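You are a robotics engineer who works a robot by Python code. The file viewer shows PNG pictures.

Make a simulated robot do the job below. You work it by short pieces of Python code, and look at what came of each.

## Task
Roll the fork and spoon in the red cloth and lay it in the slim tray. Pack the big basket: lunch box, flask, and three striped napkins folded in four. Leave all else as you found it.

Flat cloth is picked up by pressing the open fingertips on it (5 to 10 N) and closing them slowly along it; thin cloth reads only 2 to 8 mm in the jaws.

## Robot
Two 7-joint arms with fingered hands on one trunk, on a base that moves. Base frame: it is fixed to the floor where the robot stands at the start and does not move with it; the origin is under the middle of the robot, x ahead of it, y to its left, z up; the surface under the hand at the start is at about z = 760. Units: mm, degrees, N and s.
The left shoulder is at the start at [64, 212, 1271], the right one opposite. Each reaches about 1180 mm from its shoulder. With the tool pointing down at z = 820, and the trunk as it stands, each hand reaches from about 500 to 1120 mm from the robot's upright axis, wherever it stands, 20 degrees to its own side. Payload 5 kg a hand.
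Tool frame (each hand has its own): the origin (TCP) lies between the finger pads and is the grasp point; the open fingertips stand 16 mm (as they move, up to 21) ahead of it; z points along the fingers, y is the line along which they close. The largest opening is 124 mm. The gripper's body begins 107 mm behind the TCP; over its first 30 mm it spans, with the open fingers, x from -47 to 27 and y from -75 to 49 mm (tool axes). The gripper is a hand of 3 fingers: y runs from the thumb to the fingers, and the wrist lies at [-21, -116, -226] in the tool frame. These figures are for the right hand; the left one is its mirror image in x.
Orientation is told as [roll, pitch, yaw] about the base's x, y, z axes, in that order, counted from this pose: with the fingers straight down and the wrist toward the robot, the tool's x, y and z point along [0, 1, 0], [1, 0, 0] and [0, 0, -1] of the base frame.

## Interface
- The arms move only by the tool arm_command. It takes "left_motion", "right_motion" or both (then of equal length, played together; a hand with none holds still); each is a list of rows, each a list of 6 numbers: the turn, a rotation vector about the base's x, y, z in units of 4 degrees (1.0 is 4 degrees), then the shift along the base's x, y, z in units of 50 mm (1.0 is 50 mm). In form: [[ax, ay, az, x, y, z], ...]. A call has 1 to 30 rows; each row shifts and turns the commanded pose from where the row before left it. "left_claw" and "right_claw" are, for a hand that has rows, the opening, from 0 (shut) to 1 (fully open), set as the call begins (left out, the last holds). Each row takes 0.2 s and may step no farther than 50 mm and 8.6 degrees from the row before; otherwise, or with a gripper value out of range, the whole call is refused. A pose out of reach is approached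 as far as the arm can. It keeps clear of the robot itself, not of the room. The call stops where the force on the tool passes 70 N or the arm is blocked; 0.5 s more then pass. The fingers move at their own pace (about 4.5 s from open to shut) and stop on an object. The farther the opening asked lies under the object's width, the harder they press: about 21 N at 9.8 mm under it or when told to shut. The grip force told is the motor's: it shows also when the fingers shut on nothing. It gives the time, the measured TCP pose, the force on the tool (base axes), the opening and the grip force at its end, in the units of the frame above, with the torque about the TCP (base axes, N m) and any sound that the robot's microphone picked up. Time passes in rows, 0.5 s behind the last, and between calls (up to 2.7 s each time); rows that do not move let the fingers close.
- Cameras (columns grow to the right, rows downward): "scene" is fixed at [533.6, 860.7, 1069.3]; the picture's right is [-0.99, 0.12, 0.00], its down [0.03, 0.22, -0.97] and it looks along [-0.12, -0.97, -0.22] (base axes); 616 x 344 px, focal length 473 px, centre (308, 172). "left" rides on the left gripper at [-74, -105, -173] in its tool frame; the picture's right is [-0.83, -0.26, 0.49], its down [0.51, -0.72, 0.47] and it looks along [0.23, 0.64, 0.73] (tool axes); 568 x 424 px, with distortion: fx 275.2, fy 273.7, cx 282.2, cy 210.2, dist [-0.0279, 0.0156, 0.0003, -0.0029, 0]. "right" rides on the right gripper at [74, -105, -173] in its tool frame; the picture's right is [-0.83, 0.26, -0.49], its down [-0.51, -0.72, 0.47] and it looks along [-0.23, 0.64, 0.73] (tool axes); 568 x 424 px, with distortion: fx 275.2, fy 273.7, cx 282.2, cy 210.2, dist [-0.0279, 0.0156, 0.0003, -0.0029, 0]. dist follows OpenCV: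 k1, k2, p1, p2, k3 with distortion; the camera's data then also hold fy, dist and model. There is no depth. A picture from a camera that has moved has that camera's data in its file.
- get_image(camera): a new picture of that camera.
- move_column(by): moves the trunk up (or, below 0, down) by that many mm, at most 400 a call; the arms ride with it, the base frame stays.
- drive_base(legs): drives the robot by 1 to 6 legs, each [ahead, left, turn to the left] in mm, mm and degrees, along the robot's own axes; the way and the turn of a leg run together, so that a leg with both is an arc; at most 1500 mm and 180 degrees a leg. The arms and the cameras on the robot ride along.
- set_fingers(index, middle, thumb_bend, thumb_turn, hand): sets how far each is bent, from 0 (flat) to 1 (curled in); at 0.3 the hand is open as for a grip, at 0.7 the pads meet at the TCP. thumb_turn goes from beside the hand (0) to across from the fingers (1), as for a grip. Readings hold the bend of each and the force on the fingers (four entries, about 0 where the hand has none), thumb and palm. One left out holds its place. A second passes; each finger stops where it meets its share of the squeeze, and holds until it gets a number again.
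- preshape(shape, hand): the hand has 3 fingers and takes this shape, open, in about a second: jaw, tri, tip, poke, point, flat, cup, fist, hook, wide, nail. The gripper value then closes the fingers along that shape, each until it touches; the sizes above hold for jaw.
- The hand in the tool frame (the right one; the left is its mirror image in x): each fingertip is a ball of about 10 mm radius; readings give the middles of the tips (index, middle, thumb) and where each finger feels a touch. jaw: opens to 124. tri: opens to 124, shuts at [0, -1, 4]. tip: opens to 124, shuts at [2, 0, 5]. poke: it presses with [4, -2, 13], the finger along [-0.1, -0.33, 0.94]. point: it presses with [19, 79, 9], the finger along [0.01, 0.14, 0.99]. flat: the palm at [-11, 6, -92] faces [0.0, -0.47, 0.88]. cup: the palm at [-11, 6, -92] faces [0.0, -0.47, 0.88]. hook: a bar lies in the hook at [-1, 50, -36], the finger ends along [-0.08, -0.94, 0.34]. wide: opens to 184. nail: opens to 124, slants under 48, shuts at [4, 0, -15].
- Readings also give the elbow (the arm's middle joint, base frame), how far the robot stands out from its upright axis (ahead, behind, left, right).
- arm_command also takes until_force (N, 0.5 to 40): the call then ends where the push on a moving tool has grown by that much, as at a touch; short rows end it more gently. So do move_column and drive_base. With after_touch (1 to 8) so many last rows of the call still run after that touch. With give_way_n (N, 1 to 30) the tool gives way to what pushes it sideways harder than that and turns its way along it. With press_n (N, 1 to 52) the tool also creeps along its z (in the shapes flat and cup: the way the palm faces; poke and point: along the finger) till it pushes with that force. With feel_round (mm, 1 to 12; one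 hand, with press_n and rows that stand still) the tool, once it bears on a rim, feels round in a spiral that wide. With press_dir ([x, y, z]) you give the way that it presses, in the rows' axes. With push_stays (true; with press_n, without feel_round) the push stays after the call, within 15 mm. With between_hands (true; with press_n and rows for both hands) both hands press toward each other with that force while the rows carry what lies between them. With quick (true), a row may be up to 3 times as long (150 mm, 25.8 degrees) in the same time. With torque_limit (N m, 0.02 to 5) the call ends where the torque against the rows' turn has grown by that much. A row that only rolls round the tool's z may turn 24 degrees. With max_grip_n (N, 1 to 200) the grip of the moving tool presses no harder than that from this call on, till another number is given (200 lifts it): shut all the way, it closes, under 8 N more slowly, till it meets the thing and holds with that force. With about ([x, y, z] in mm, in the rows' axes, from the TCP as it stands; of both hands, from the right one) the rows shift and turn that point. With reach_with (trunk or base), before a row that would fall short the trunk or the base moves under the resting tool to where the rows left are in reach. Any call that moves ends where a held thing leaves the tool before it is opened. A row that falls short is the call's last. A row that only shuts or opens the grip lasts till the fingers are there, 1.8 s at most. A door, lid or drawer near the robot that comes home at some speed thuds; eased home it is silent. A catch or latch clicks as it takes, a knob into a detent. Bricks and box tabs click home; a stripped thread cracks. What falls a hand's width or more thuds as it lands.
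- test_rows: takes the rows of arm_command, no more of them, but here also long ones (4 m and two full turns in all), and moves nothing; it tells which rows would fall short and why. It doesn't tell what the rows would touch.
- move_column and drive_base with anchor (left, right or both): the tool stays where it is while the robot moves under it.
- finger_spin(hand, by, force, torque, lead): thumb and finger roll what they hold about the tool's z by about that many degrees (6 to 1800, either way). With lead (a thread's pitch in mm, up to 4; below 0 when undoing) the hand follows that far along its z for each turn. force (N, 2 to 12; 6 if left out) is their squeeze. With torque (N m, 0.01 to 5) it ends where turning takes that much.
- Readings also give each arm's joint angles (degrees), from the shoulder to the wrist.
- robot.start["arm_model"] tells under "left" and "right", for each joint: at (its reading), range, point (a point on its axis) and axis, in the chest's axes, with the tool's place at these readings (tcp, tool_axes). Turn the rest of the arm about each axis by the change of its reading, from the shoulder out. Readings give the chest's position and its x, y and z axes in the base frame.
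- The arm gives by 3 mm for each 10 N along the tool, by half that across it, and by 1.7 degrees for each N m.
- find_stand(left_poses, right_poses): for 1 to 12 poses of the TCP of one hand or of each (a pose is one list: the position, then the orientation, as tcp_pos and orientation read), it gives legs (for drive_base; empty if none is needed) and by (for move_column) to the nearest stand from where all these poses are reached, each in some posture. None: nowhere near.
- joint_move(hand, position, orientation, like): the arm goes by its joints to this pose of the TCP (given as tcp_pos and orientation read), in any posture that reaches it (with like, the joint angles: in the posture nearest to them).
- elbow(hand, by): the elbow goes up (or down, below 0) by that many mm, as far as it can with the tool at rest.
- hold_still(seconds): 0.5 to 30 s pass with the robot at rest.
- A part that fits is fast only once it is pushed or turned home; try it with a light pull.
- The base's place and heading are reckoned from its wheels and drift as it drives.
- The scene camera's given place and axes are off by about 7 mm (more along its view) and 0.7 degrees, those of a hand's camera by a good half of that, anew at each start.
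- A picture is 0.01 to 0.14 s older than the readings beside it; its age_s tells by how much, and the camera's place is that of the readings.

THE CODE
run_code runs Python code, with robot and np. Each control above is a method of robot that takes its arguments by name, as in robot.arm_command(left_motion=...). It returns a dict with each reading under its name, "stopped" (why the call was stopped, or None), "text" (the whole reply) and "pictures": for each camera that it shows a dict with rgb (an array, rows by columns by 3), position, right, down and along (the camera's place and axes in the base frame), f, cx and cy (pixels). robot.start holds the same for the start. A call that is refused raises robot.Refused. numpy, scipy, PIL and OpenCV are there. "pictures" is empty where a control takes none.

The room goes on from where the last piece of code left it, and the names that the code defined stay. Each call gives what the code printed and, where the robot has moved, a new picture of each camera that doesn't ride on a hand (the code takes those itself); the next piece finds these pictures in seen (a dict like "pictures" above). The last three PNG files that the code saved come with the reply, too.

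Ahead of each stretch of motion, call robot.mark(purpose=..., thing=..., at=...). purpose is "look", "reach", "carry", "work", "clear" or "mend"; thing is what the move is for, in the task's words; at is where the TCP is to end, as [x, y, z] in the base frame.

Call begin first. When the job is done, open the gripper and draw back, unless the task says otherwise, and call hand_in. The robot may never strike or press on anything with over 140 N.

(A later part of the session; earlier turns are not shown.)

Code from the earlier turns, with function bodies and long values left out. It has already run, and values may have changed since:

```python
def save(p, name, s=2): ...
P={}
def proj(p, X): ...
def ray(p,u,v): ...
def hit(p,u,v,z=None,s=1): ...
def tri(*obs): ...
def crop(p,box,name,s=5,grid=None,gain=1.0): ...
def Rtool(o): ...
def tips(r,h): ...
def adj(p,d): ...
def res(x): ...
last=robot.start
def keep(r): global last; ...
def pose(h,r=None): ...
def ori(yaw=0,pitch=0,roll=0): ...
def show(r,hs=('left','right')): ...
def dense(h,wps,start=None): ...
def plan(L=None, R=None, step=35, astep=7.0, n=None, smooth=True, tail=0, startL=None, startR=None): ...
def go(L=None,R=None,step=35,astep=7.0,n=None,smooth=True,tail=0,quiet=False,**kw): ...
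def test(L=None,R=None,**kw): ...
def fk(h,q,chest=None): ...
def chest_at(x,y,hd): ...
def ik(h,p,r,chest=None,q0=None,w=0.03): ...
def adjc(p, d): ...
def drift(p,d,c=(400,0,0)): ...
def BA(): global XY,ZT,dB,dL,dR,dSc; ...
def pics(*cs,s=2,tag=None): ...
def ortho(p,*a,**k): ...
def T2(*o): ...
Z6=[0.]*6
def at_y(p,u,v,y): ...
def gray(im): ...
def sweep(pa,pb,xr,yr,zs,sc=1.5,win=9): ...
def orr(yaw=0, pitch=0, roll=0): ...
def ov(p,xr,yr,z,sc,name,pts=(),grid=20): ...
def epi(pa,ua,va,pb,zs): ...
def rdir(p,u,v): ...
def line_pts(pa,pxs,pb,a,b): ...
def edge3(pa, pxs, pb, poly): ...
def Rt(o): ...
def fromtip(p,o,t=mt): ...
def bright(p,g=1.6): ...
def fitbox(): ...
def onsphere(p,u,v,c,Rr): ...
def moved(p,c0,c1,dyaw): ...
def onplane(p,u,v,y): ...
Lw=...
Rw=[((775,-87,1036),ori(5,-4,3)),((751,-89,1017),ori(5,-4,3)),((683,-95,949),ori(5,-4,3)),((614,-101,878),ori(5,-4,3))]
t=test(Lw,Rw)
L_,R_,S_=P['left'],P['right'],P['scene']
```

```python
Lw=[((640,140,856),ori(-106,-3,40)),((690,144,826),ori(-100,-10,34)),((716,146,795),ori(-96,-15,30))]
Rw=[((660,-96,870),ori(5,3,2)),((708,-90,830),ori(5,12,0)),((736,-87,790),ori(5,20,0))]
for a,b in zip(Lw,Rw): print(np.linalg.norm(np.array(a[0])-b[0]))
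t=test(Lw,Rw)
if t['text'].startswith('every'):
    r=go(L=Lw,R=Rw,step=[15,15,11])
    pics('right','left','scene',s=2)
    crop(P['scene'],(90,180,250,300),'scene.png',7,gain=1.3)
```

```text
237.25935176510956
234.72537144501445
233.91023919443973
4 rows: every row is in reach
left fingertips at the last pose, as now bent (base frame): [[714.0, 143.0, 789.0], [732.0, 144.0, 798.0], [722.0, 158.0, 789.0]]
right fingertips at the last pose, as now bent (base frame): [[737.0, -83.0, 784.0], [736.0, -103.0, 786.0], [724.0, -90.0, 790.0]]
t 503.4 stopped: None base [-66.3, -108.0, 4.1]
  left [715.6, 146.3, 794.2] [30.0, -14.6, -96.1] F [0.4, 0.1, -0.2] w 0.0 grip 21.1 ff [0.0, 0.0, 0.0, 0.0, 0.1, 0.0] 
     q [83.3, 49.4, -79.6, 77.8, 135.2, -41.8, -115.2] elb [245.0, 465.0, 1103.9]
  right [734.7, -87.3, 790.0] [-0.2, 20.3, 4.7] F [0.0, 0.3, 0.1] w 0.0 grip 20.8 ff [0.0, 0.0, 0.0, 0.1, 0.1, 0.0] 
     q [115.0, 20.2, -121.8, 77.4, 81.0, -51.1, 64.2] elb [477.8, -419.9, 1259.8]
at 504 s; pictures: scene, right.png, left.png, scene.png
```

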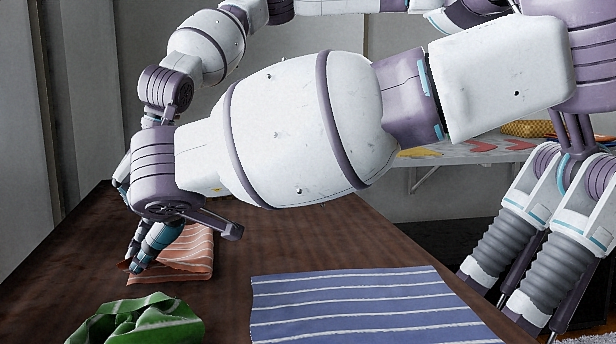

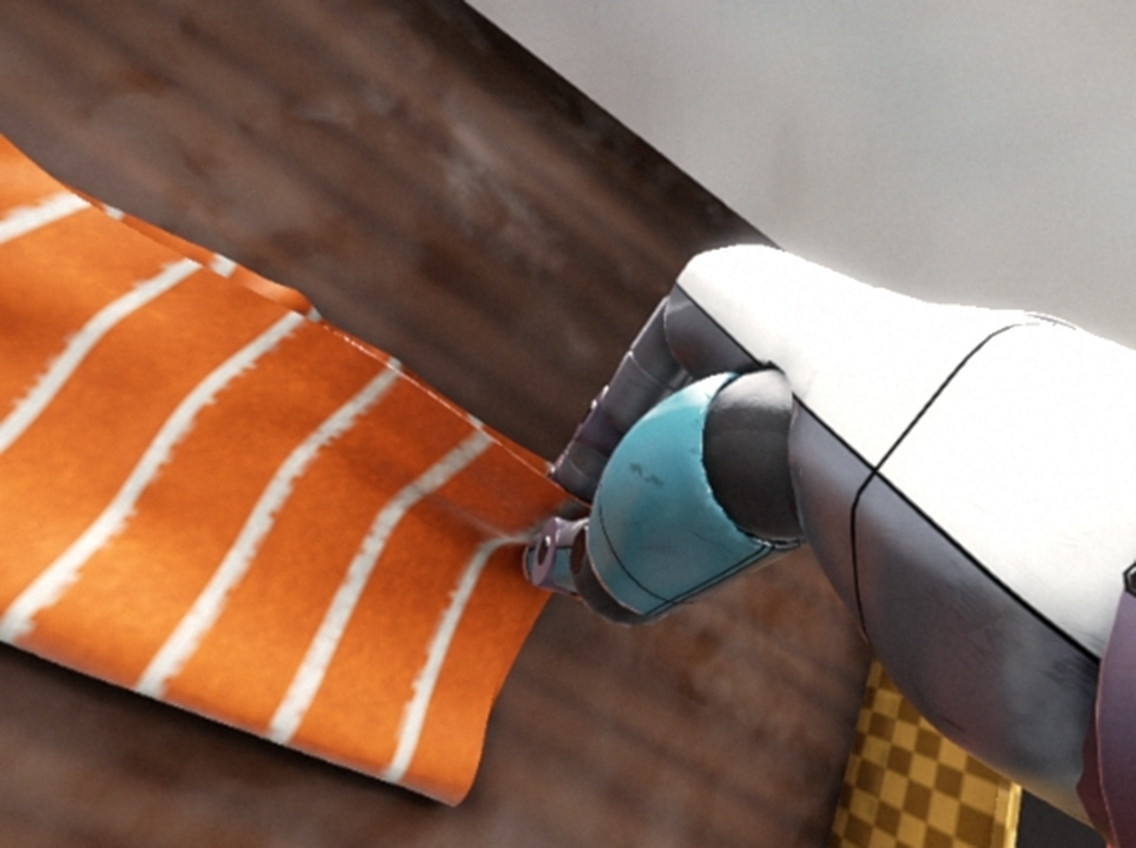

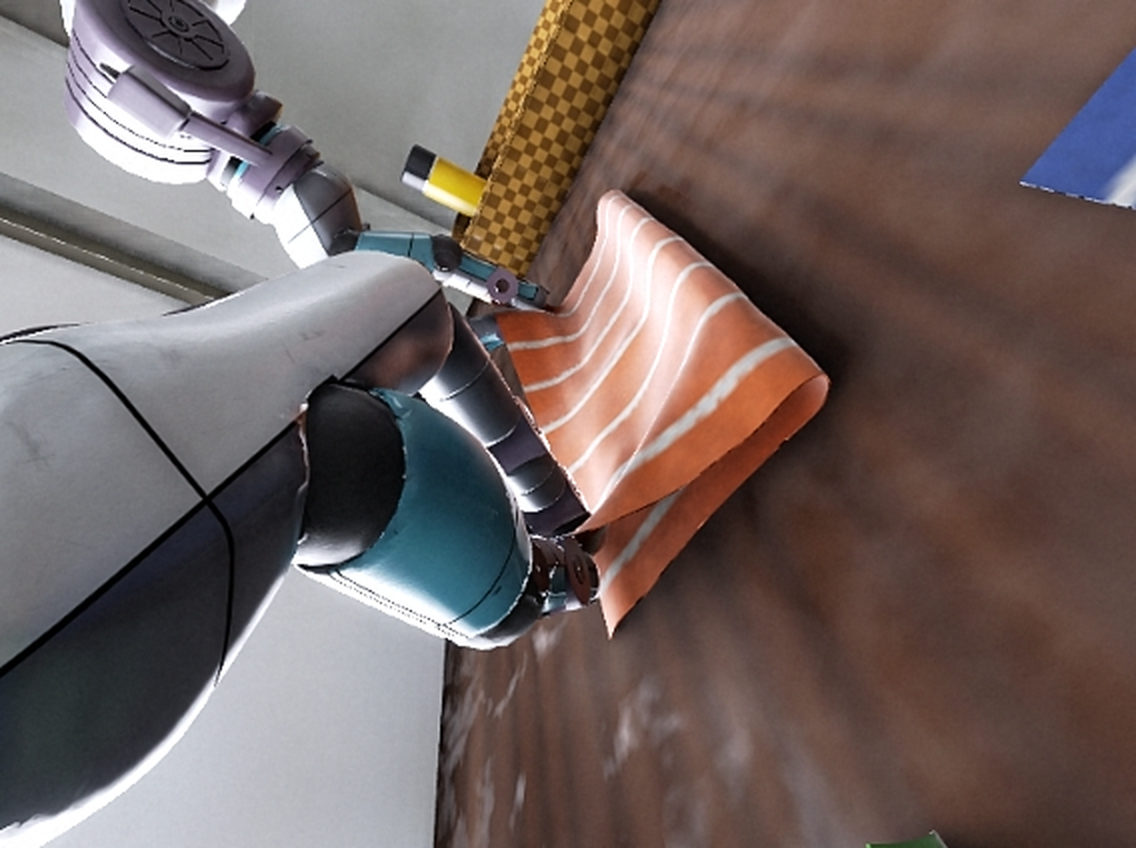

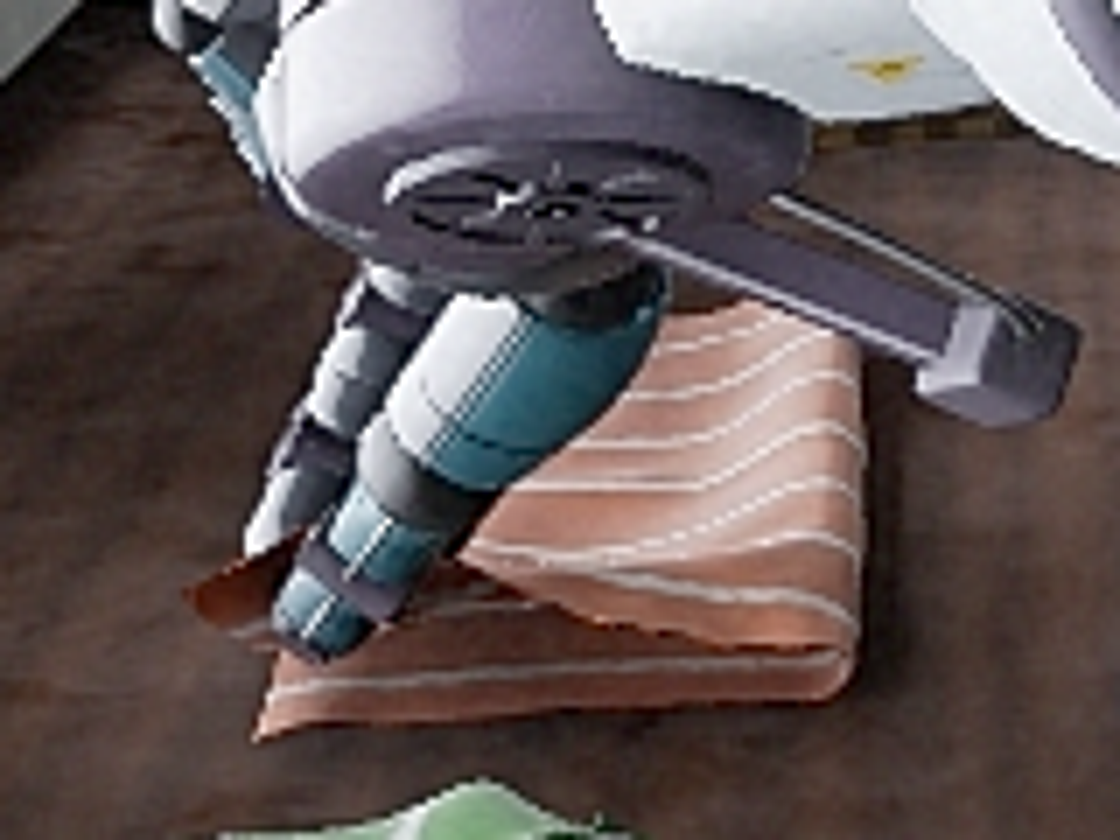

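```python
robot.mark(purpose='clear',thing='orange striped napkin',at=[725,30,850])
r=go(L=[((714,152,793),ori(-96,-15,30))],R=[((738,-88,789),ori(5,16,0))],n=5,left_claw=0.24,right_claw=0.24,quiet=True)
r=go(L=[((712,165,815),ori(-95,-10,24)),((695,160,875),ori(-90,0,10))],R=[((752,-88,812),ori(5,12,0)),((740,-80,875),ori(25,4,0))],step=[11,22])
pics('right','left','scene',s=0)
ov(P['left'],(570,820),(-140,210),766,3,'a.png')
ov(P['right'],(570,820),(-140,210),766,3,'b.png')
crop(P['scene'],(90,180,250,300),'scene.png',7,gain=1.3)
```

```text
t 508.0 stopped: None base [-66.2, -108.0, 4.1]
  left [695.2, 160.2, 875.0] [9.8, 0.1, -89.8] F [0.3, -0.2, -0.2] w 29.4 grip 0.1 ff [0.0, 0.0, 0.1, 0.1, 0.0, 0.0] 
     q [104.3, 48.5, -95.4, 82.5, 118.8, -53.2, -77.6] elb [289.8, 463.0, 1209.0]
  right [740.0, -80.1, 874.6] [-0.3, 3.7, 24.9] F [0.0, -0.3, 0.0] w 29.1 grip 0.1 ff [0.1, 0.0, 0.1, 0.0, 0.0, 0.0] 
     q [123.4, 26.9, -123.9, 92.1, 63.7, -39.0, 63.0] elb [461.0, -474.9, 1322.0]
at 508 s; pictures: scene, a.png, b.png, scene.png
```

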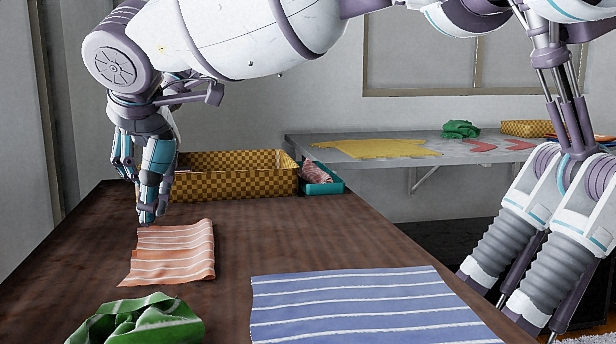

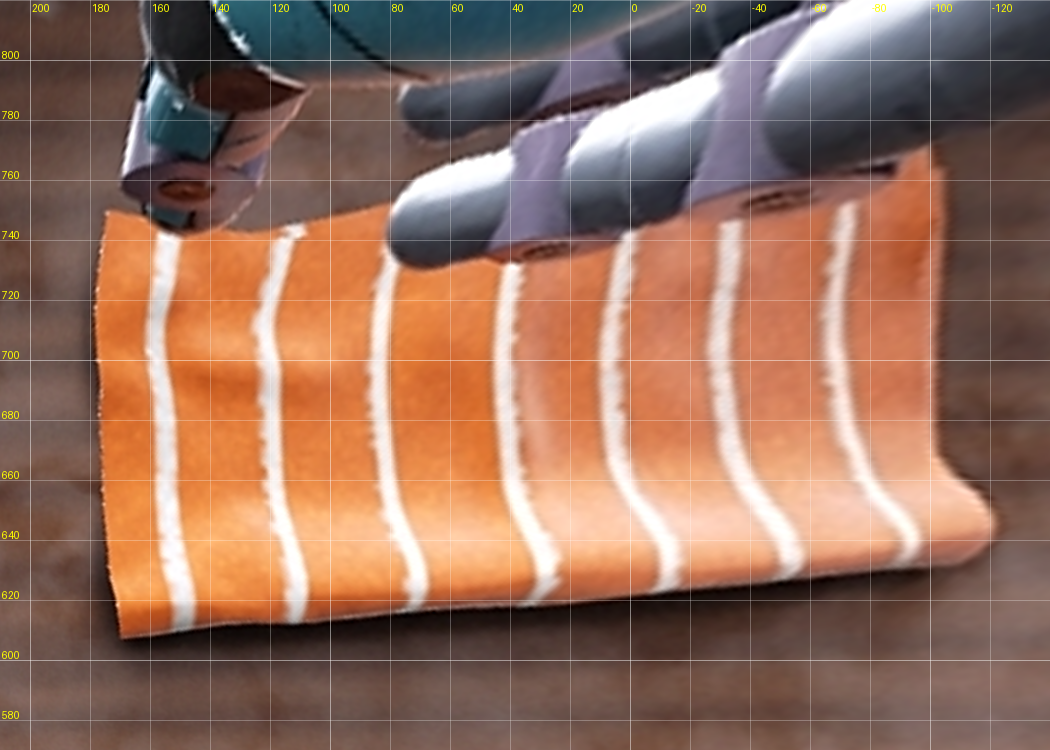

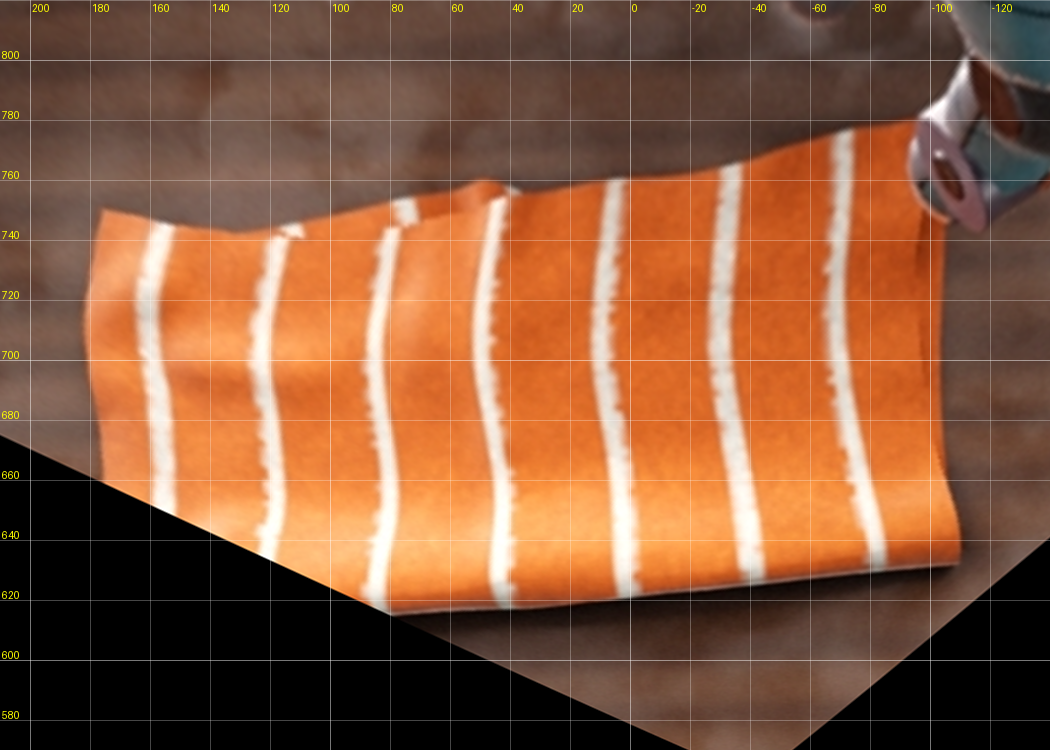

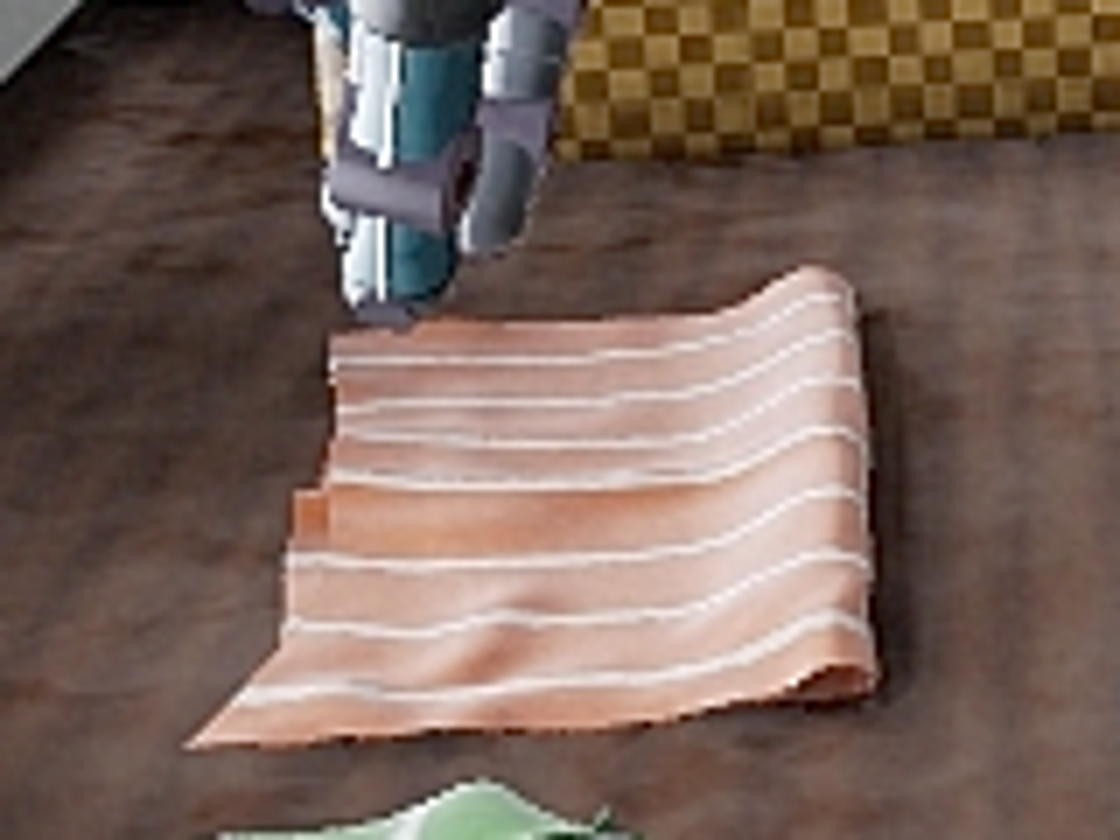

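```python
Lw=[((640,235,895),ori(-72,0,4)),((595,275,905),ori(-55,0,0))]
Rw=[((705,-5,850),ori(70,1,0)),((686,36,788),ori(93,0.1,0))]
t=test(Lw,Rw)
if t['text'].startswith('every'):
    robot.mark(purpose='reach',thing='orange striped napkin: pinch the strip in the middle',at=[686,36,779])
    r=go(L=Lw,R=Rw,step=[20,14],right_claw=0.56)
    r=keep(robot.arm_command(right_motion=[[0,0,0,0,0,-0.06]]*2+[Z6]*3,press_n=8)); show(r,['right'])
    print(tips(r,'right').round(1))
    pics('right','left',s=2)
    ov(P['right'],(590,800),(-120,200),766,3,'a.png',tips(r,'right'))
```

```text
9 rows: every row is in reach
left fingertips at the last pose, as now bent (base frame): [[603.0, 249.0, 900.0], [622.0, 263.0, 900.0], [580.0, 296.0, 901.0]]
right fingertips at the last pose, as now bent (base frame): [[677.0, 61.0, 783.0], [700.0, 61.0, 783.0], [687.0, 10.0, 784.0]]
t 510.9 stopped: None base [-66.3, -108.0, 4.1]
  left [594.8, 274.4, 904.5] [0.2, -0.2, -54.9] F [0.2, 0.3, -0.1] w 29.4 grip 0.1 ff [0.1, 0.1, 0.1, 0.2, 0.0, 0.1] 
     q [111.1, 68.3, -103.2, 100.0, 109.5, -42.6, -39.9] elb [153.8, 550.0, 1251.0]
  right [686.2, 36.1, 788.1] [0.0, 0.1, 93.1] F [0.6, 0.0, -0.3] w 67.9 grip 0.1 ff [0.0, 0.0, 0.0, 0.1, 0.0, 0.0] 
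     q [102.4, 19.7, -103.6, 71.8, 114.7, -42.4, -52.0] elb [469.1, -412.9, 1167.9]
t 512.4 stopped: None base [-66.3, -108.0, 4.1]
  right [686.7, 37.2, 778.3] [-0.1, -0.2, 93.1] F [0.2, -0.8, 9.0] w 69.4 grip 0.1 ff [0.0, 0.0, 0.0, 0.1, 0.0, 0.1] 
     q [101.2, 19.4, -103.0, 70.9, 114.4, -42.1, -52.9] elb [467.1, -411.1, 1158.9]
[[676.4  80.8 772.9]
 [699.3  82.1 773.6]
 [689.4  -8.9 773.6]]
at 512 s; pictures: scene, right.png, left.png, a.png
```

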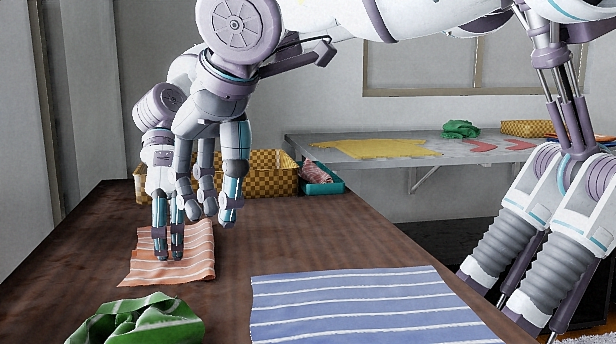

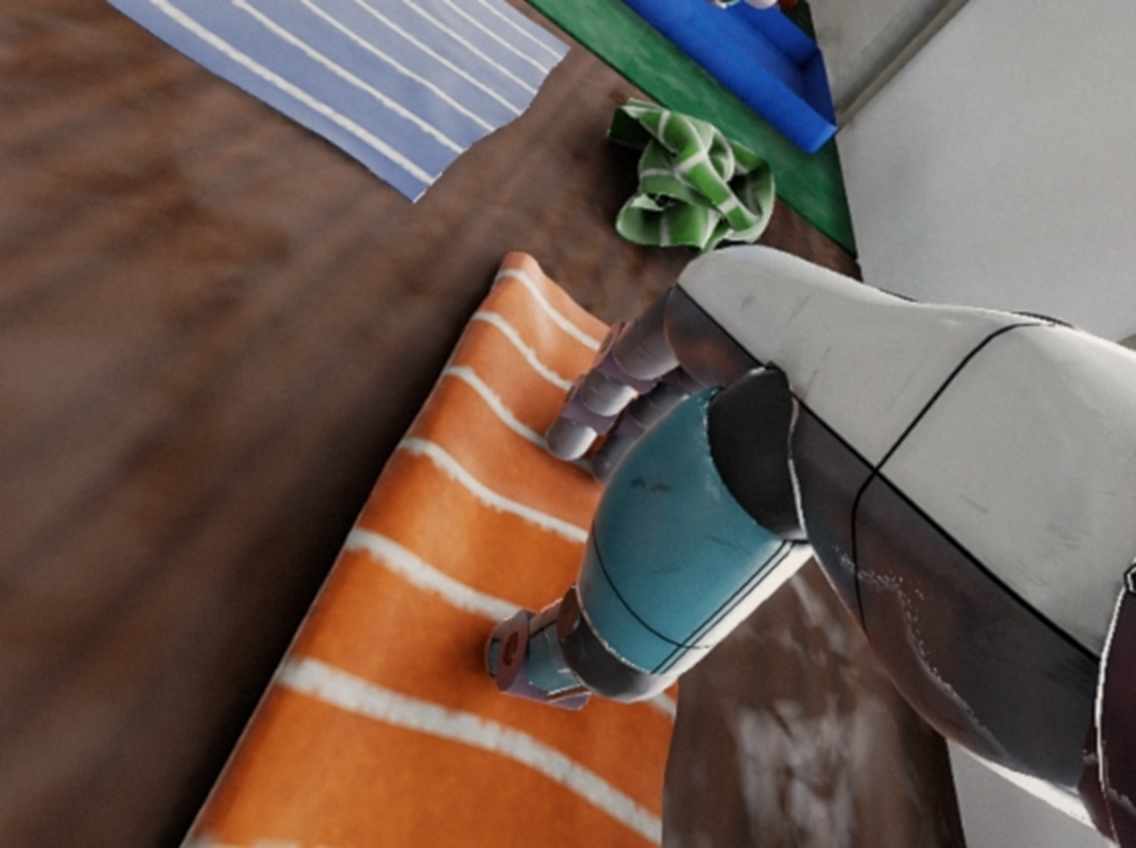

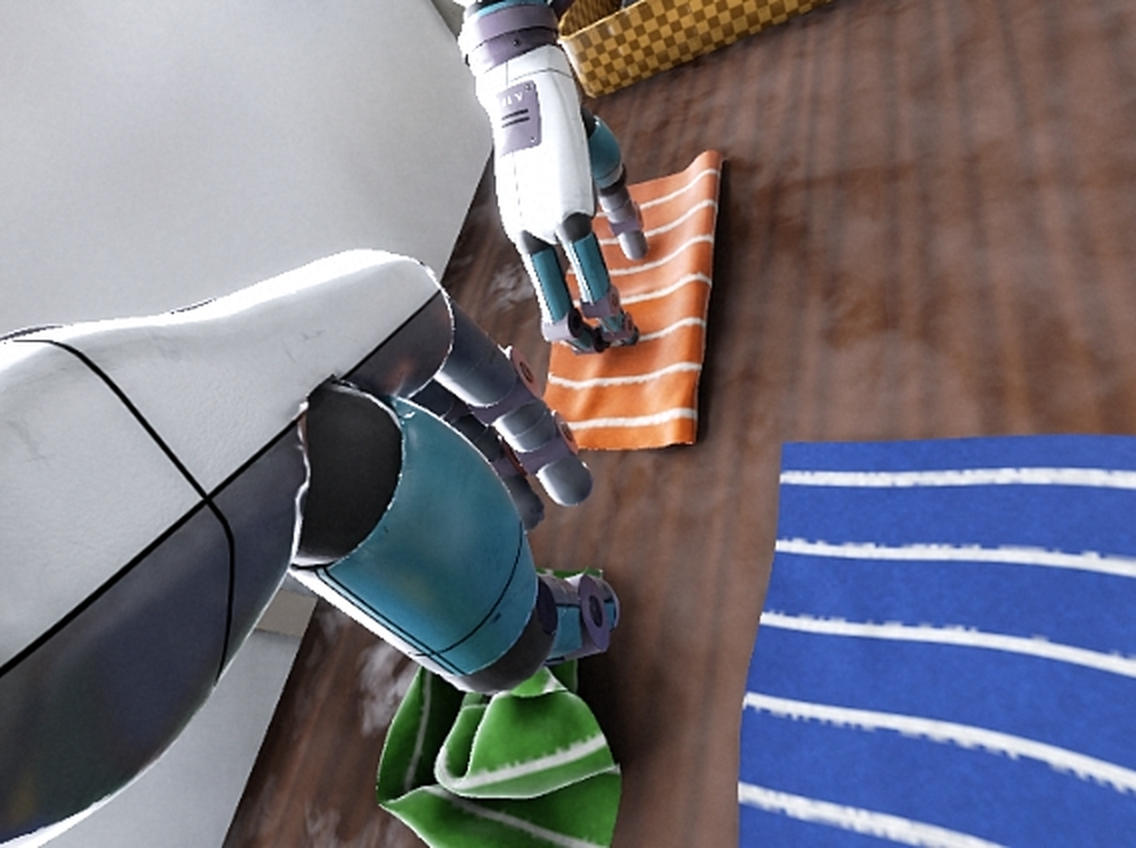

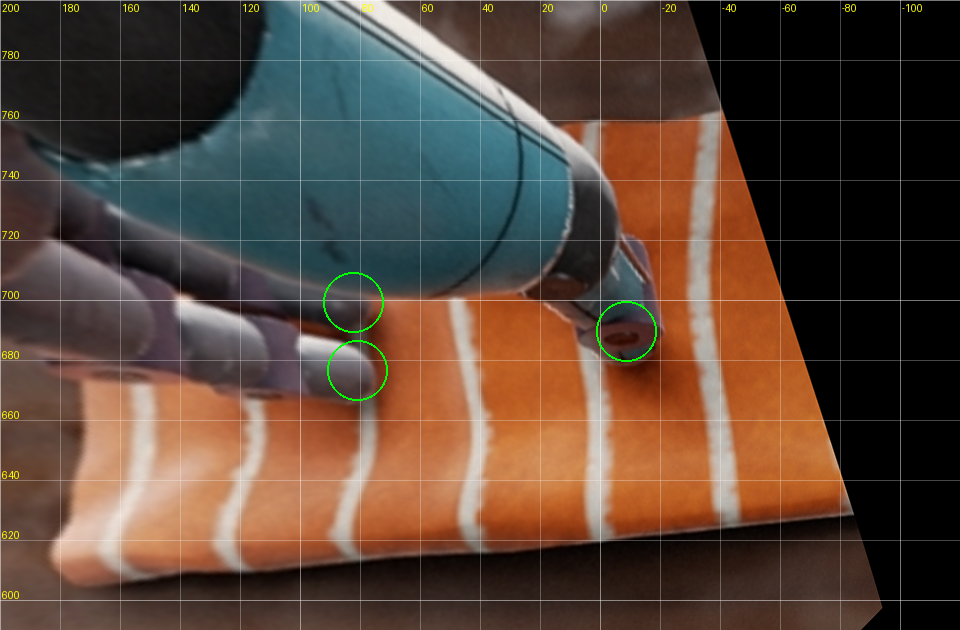

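```python
print('torque',last['right_ft_torque'])
robot.mark(purpose='work',thing='orange striped napkin: second fold',at=[686,37,780])
r=keep(robot.arm_command(right_motion=[Z6]*14,press_n=8,right_claw=0)); show(r,['right']); print(r['right_ft_torque'])
pics('right','left',s=0)
crop(P['left'],(250,50,400,240),'a.png',5)
ov(P['right'],(590,800),(-120,200),766,3,'b.png',tips(r,'right'))
ov(P['left'],(590,800),(-120,200),766,3,'c.png',tips(r,'right'))
```

```text
torque [0.1, 0.11, 0.11]
t 518.3 stopped: None base [-66.3, -108.0, 4.1]
  right [686.2, 37.7, 778.9] [-0.1, 0.2, 93.0] F [0.0, 0.4, 8.5] w 0.0 grip 20.7 ff [0.0, 0.0, 0.0, 0.0, 1.6, 0.1] 
     q [101.3, 19.3, -102.9, 71.0, 113.8, -42.4, -52.2] elb [467.1, -410.1, 1160.1]
[-0.18, 0.11, 0.07]
at 518 s; pictures: scene, a.png, b.png, c.png
```

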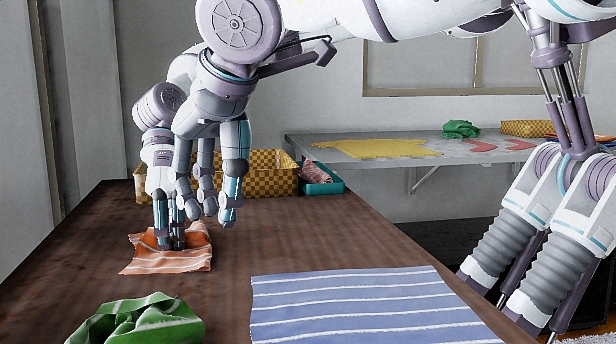

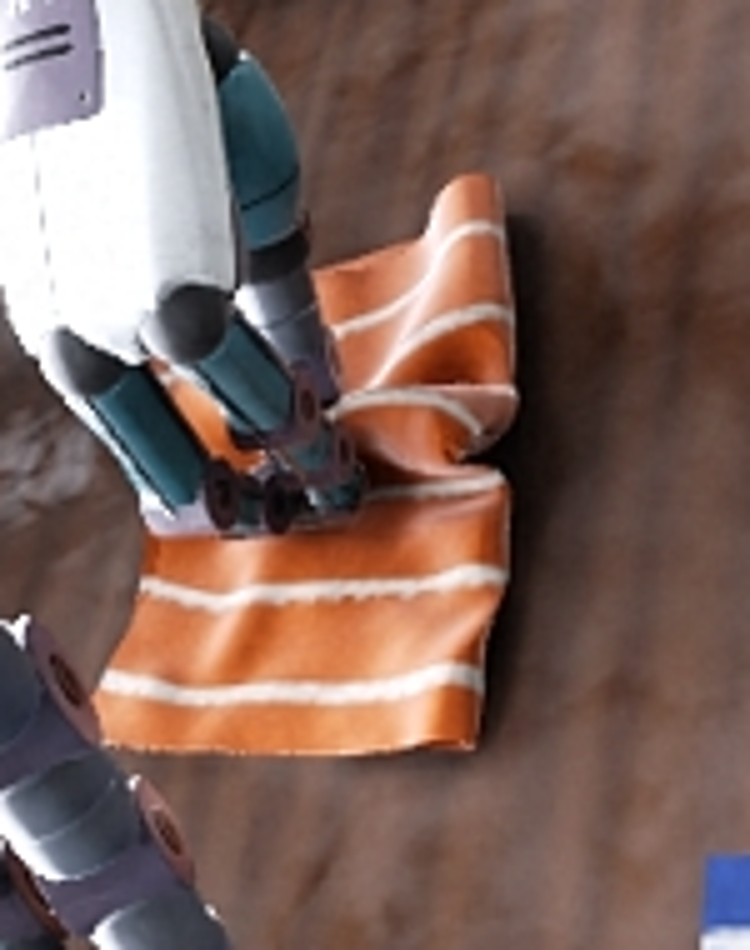

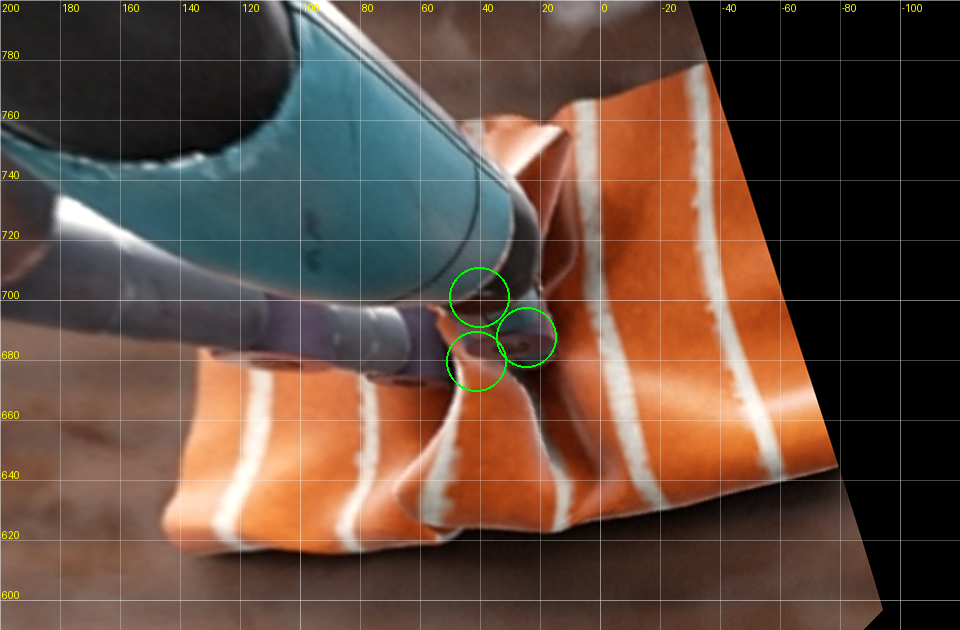

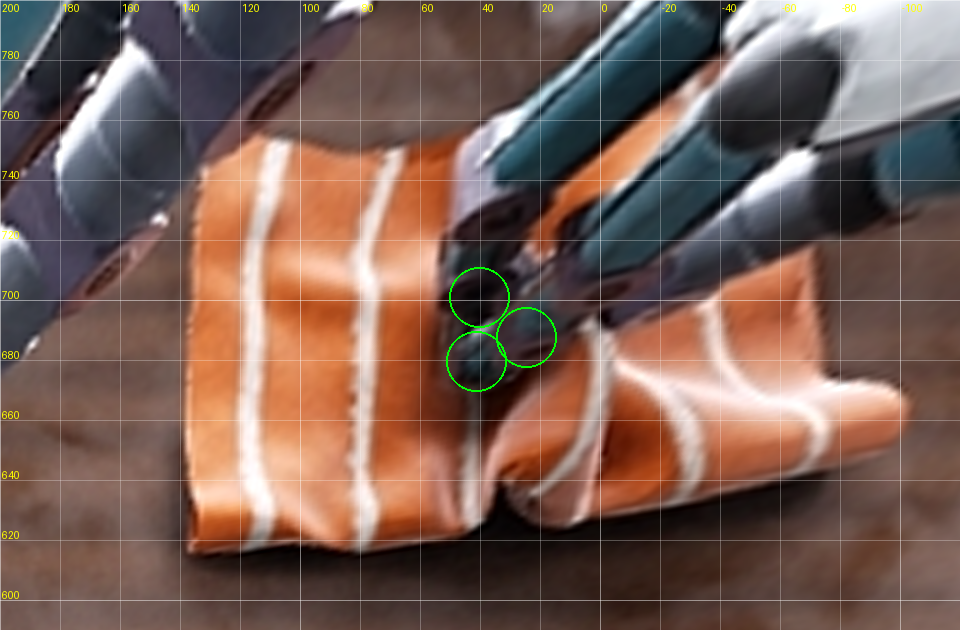

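```python
r=go(R=[((686,37,830),ori(93,0)),((682,30,915),ori(88,0))],step=[12,18],tail=2)
pics('right','left','scene',s=0)
crop(P['left'],(200,0,420,240),'a.png',4,gain=1.2)
save(P['right'],'b.png')
crop(P['scene'],(90,130,250,300),'c.png',6,gain=1.3)
```

```text
t 521.0 stopped: None base [-66.3, -108.0, 4.1]
  right [682.6, 29.1, 910.1] [0.4, -0.1, 88.2] F [0.6, 0.5, 0.2] w 0.0 grip 21.2 ff [0.0, 0.0, 0.1, 0.0, 0.0, 0.1] 
     q [112.6, 24.3, -104.0, 82.2, 113.3, -43.4, -38.0] elb [471.0, -449.1, 1248.1]
at 521 s; pictures: scene, a.png, b.png, c.png
```

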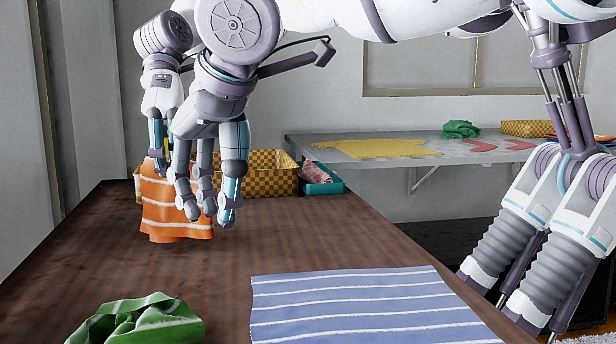

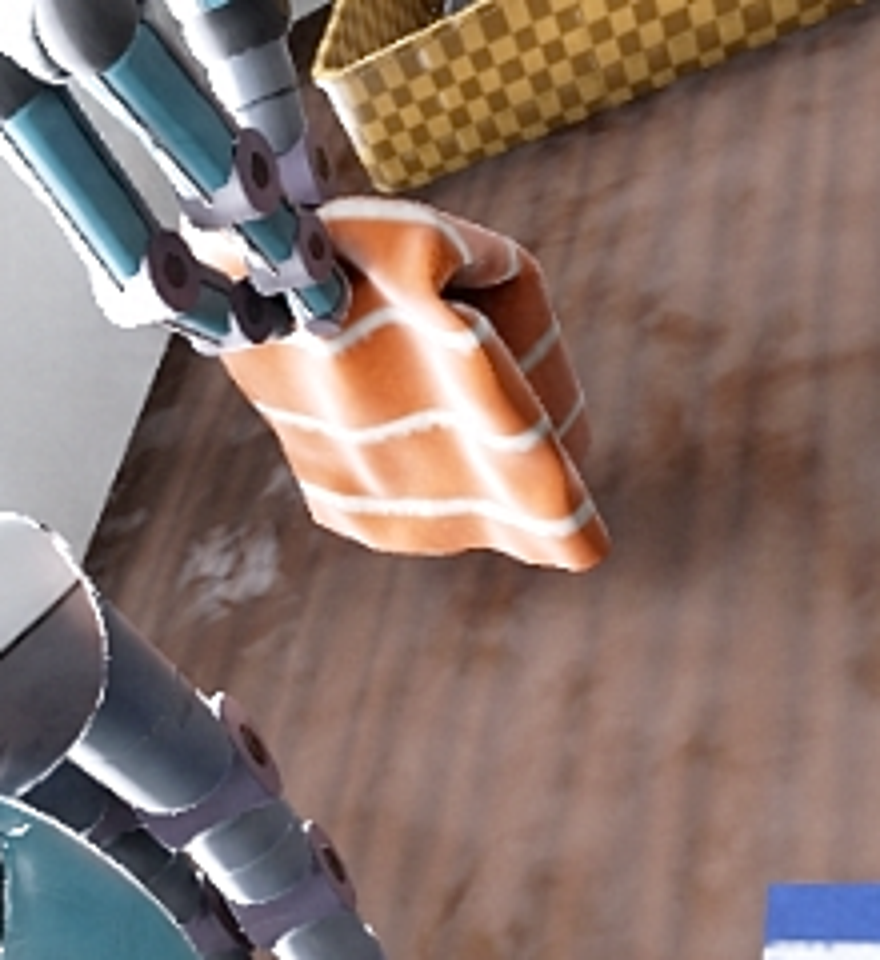

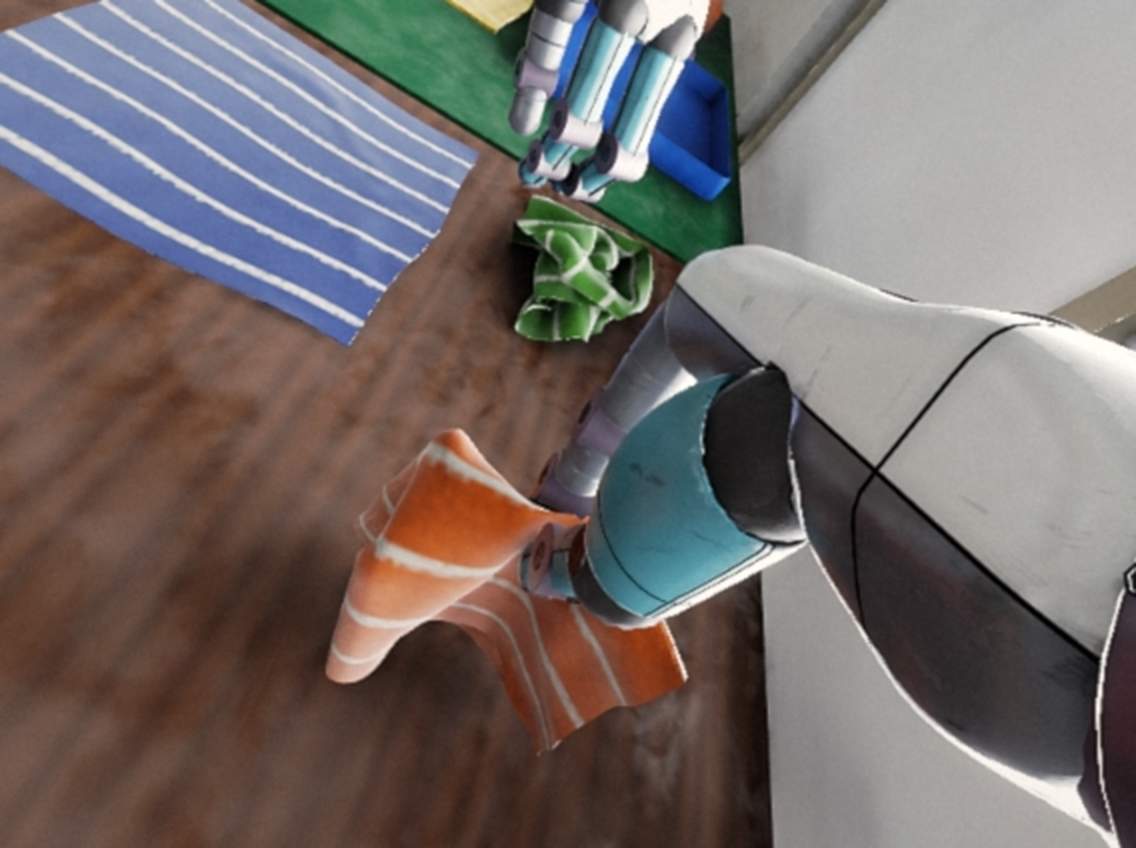

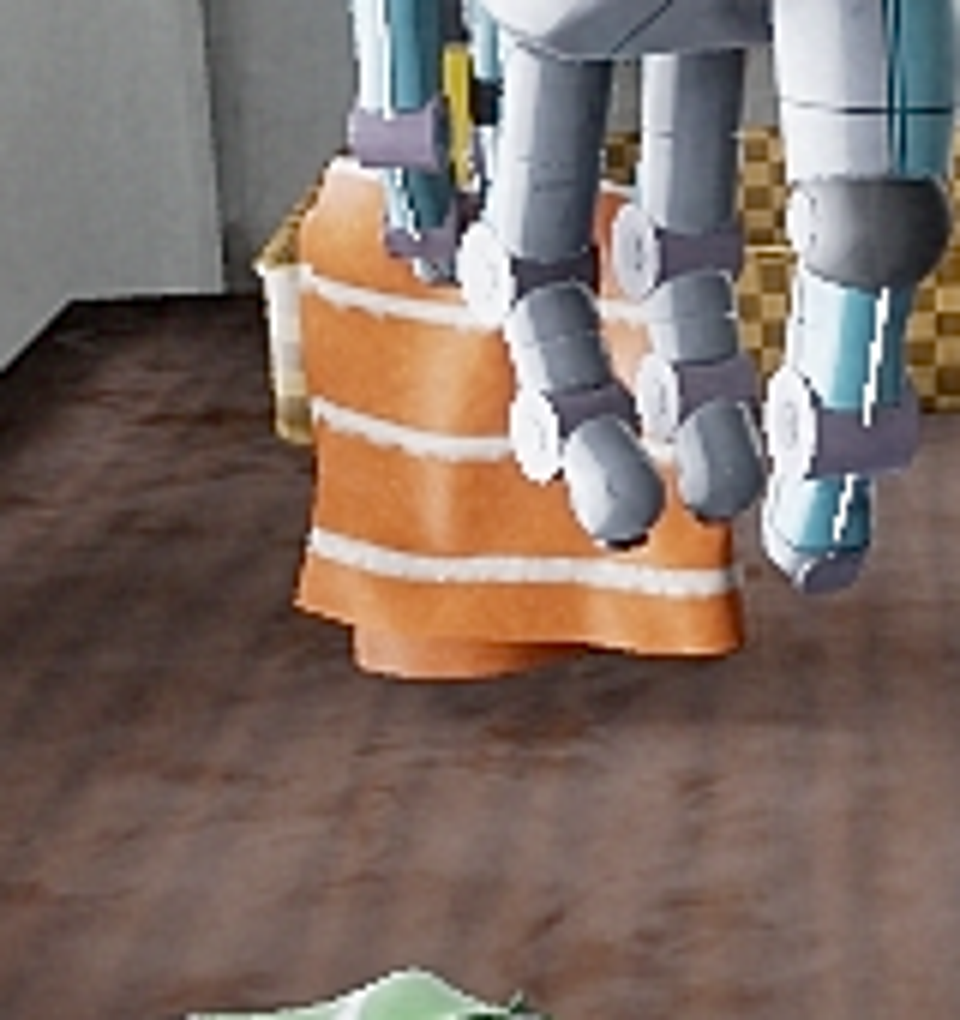

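```python
Rw=[((660,-70,965),ori(72,0)),((590,-300,972),ori(35,0)),((535,-500,955),ori(8,0)),((528,-520,905),ori(5,0))]
t=test(R=Rw)
if t['text'].startswith('every'):
    robot.mark(purpose='carry',thing='orange striped napkin into the big basket',at=[528,-520,905])
    r=go(R=Rw,step=[26,32,28,16],astep=6,tail=2)
    pics('right','scene',s=2)
    crop(P['scene'],(120,90,320,220),'scene.png',6,gain=1.3)
```

```text
15 rows: every row is in reach
right fingertips at the last pose, as now bent (base frame): [[531.0, -513.0, 900.0], [531.0, -535.0, 900.0], [514.0, -522.0, 900.0]]
t 528.1 stopped: None base [-66.3, -108.0, 4.1]
  right [527.7, -520.6, 905.2] [-0.2, 0.3, 4.8] F [0.3, 0.1, -0.2] w 0.0 grip 21.6 ff [0.1, 0.0, 0.0, 0.0, 0.1, 0.1] 
     q [129.2, 91.6, -124.2, 125.3, 50.1, -46.9, 49.2] elb [67.0, -794.9, 1256.0]
at 529 s; pictures: scene, right.png, scene.png
```

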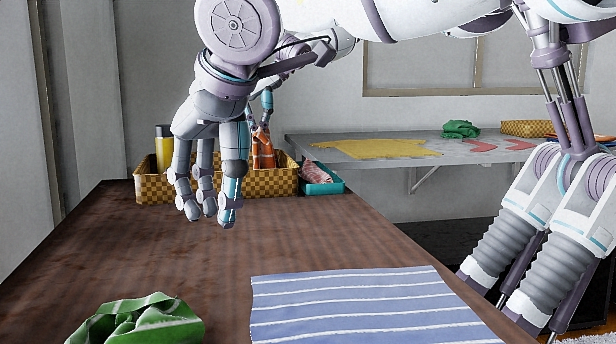

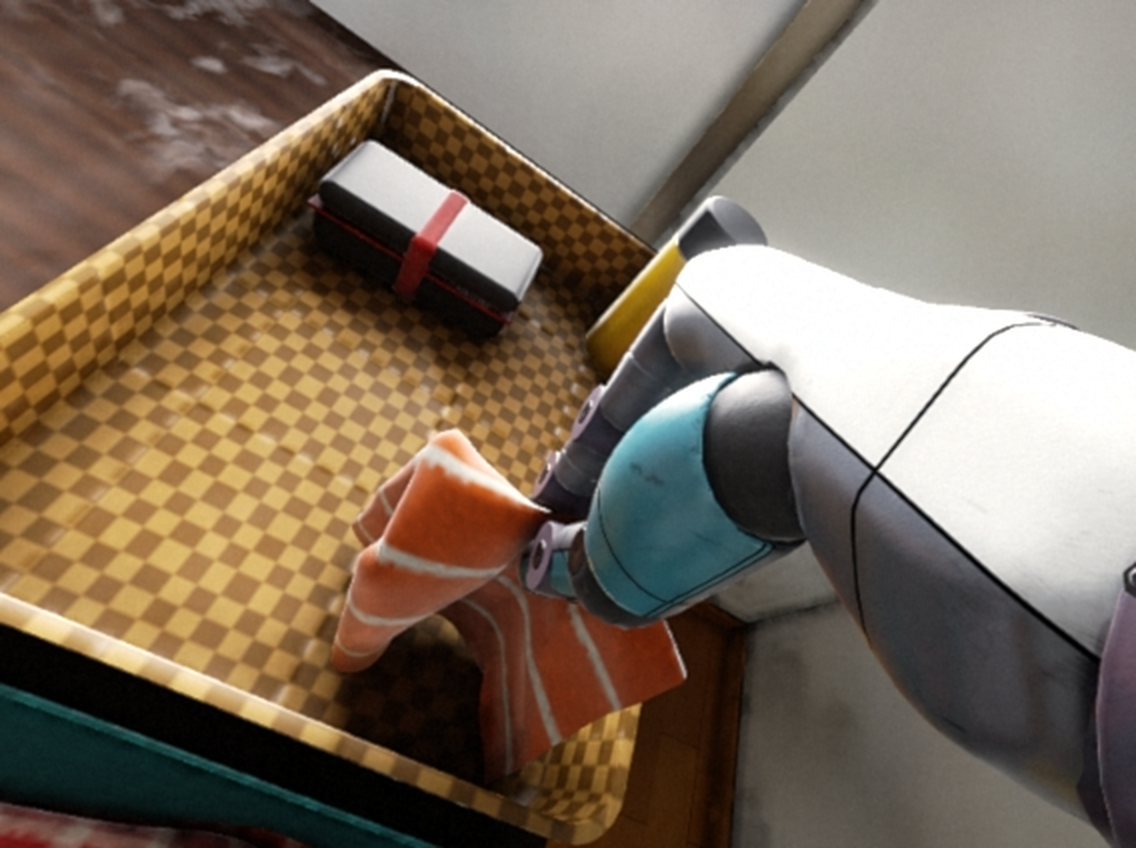

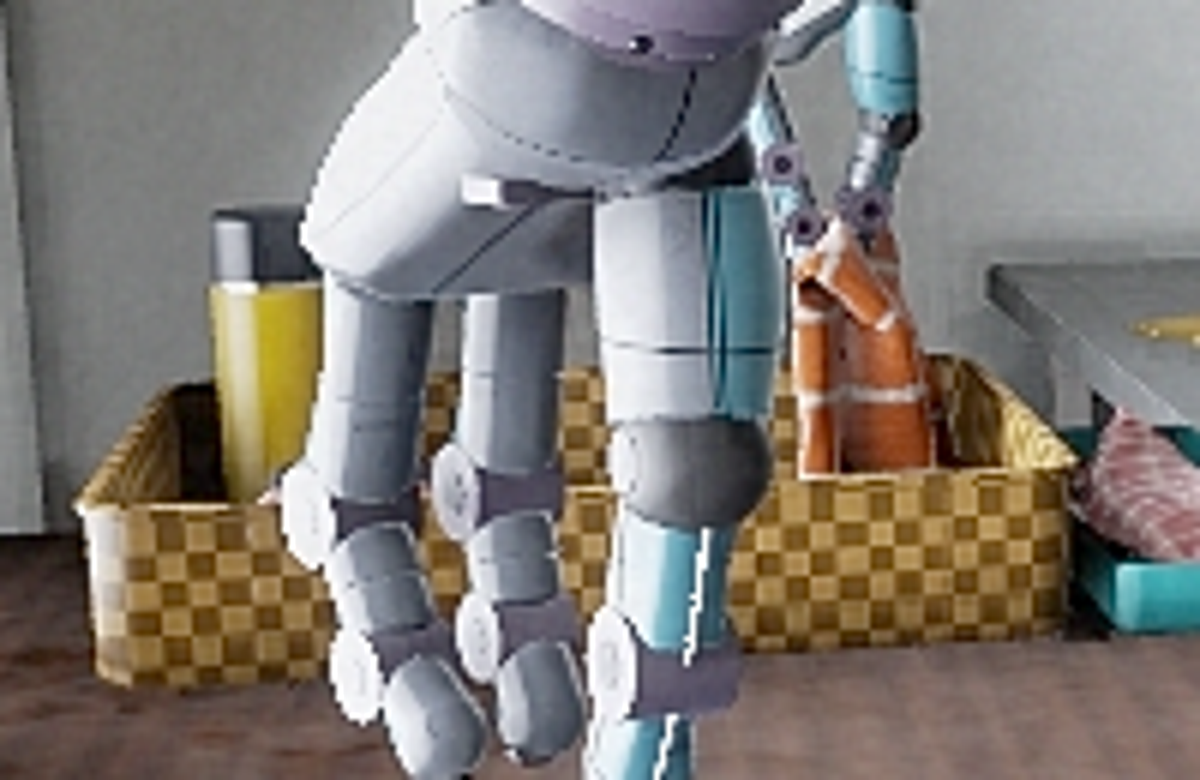

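```python
print(last['clock'],pose('right')[0])
Rw=[((540,-514,878),ori(5,4)),((590,-508,836),ori(5,16)),((636,-504,797),ori(5,30))]
t=test(R=Rw)
if t['text'].startswith('every'):
    r=go(R=Rw,step=[13,14,13])
    pics('right','scene',s=2)
    ov(bright(P['right'],1.3),(440,780),(-640,-360),772,3,'scene.png',tips(r,'right'))
```

```text
528.1 [ 527.7 -520.6  905.2]
4 rows: every row is in reach
right fingertips at the last pose, as now bent (base frame): [[636.0, -497.0, 791.0], [636.0, -519.0, 792.0], [621.0, -506.0, 800.0]]
t 531.5 stopped: None base [-66.2, -108.0, 4.1]
  right [635.9, -504.0, 797.2] [-0.1, 29.9, 4.9] F [0.1, 0.6, -0.5] w 0.0 grip 21.4 ff [0.1, 0.0, 0.1, 0.0, 0.0, 0.0] 
     q [117.4, 60.2, -122.3, 89.0, 88.2, -54.3, 29.3] elb [303.9, -697.9, 1267.0]
at 532 s; pictures: scene, right.png, scene.png
```

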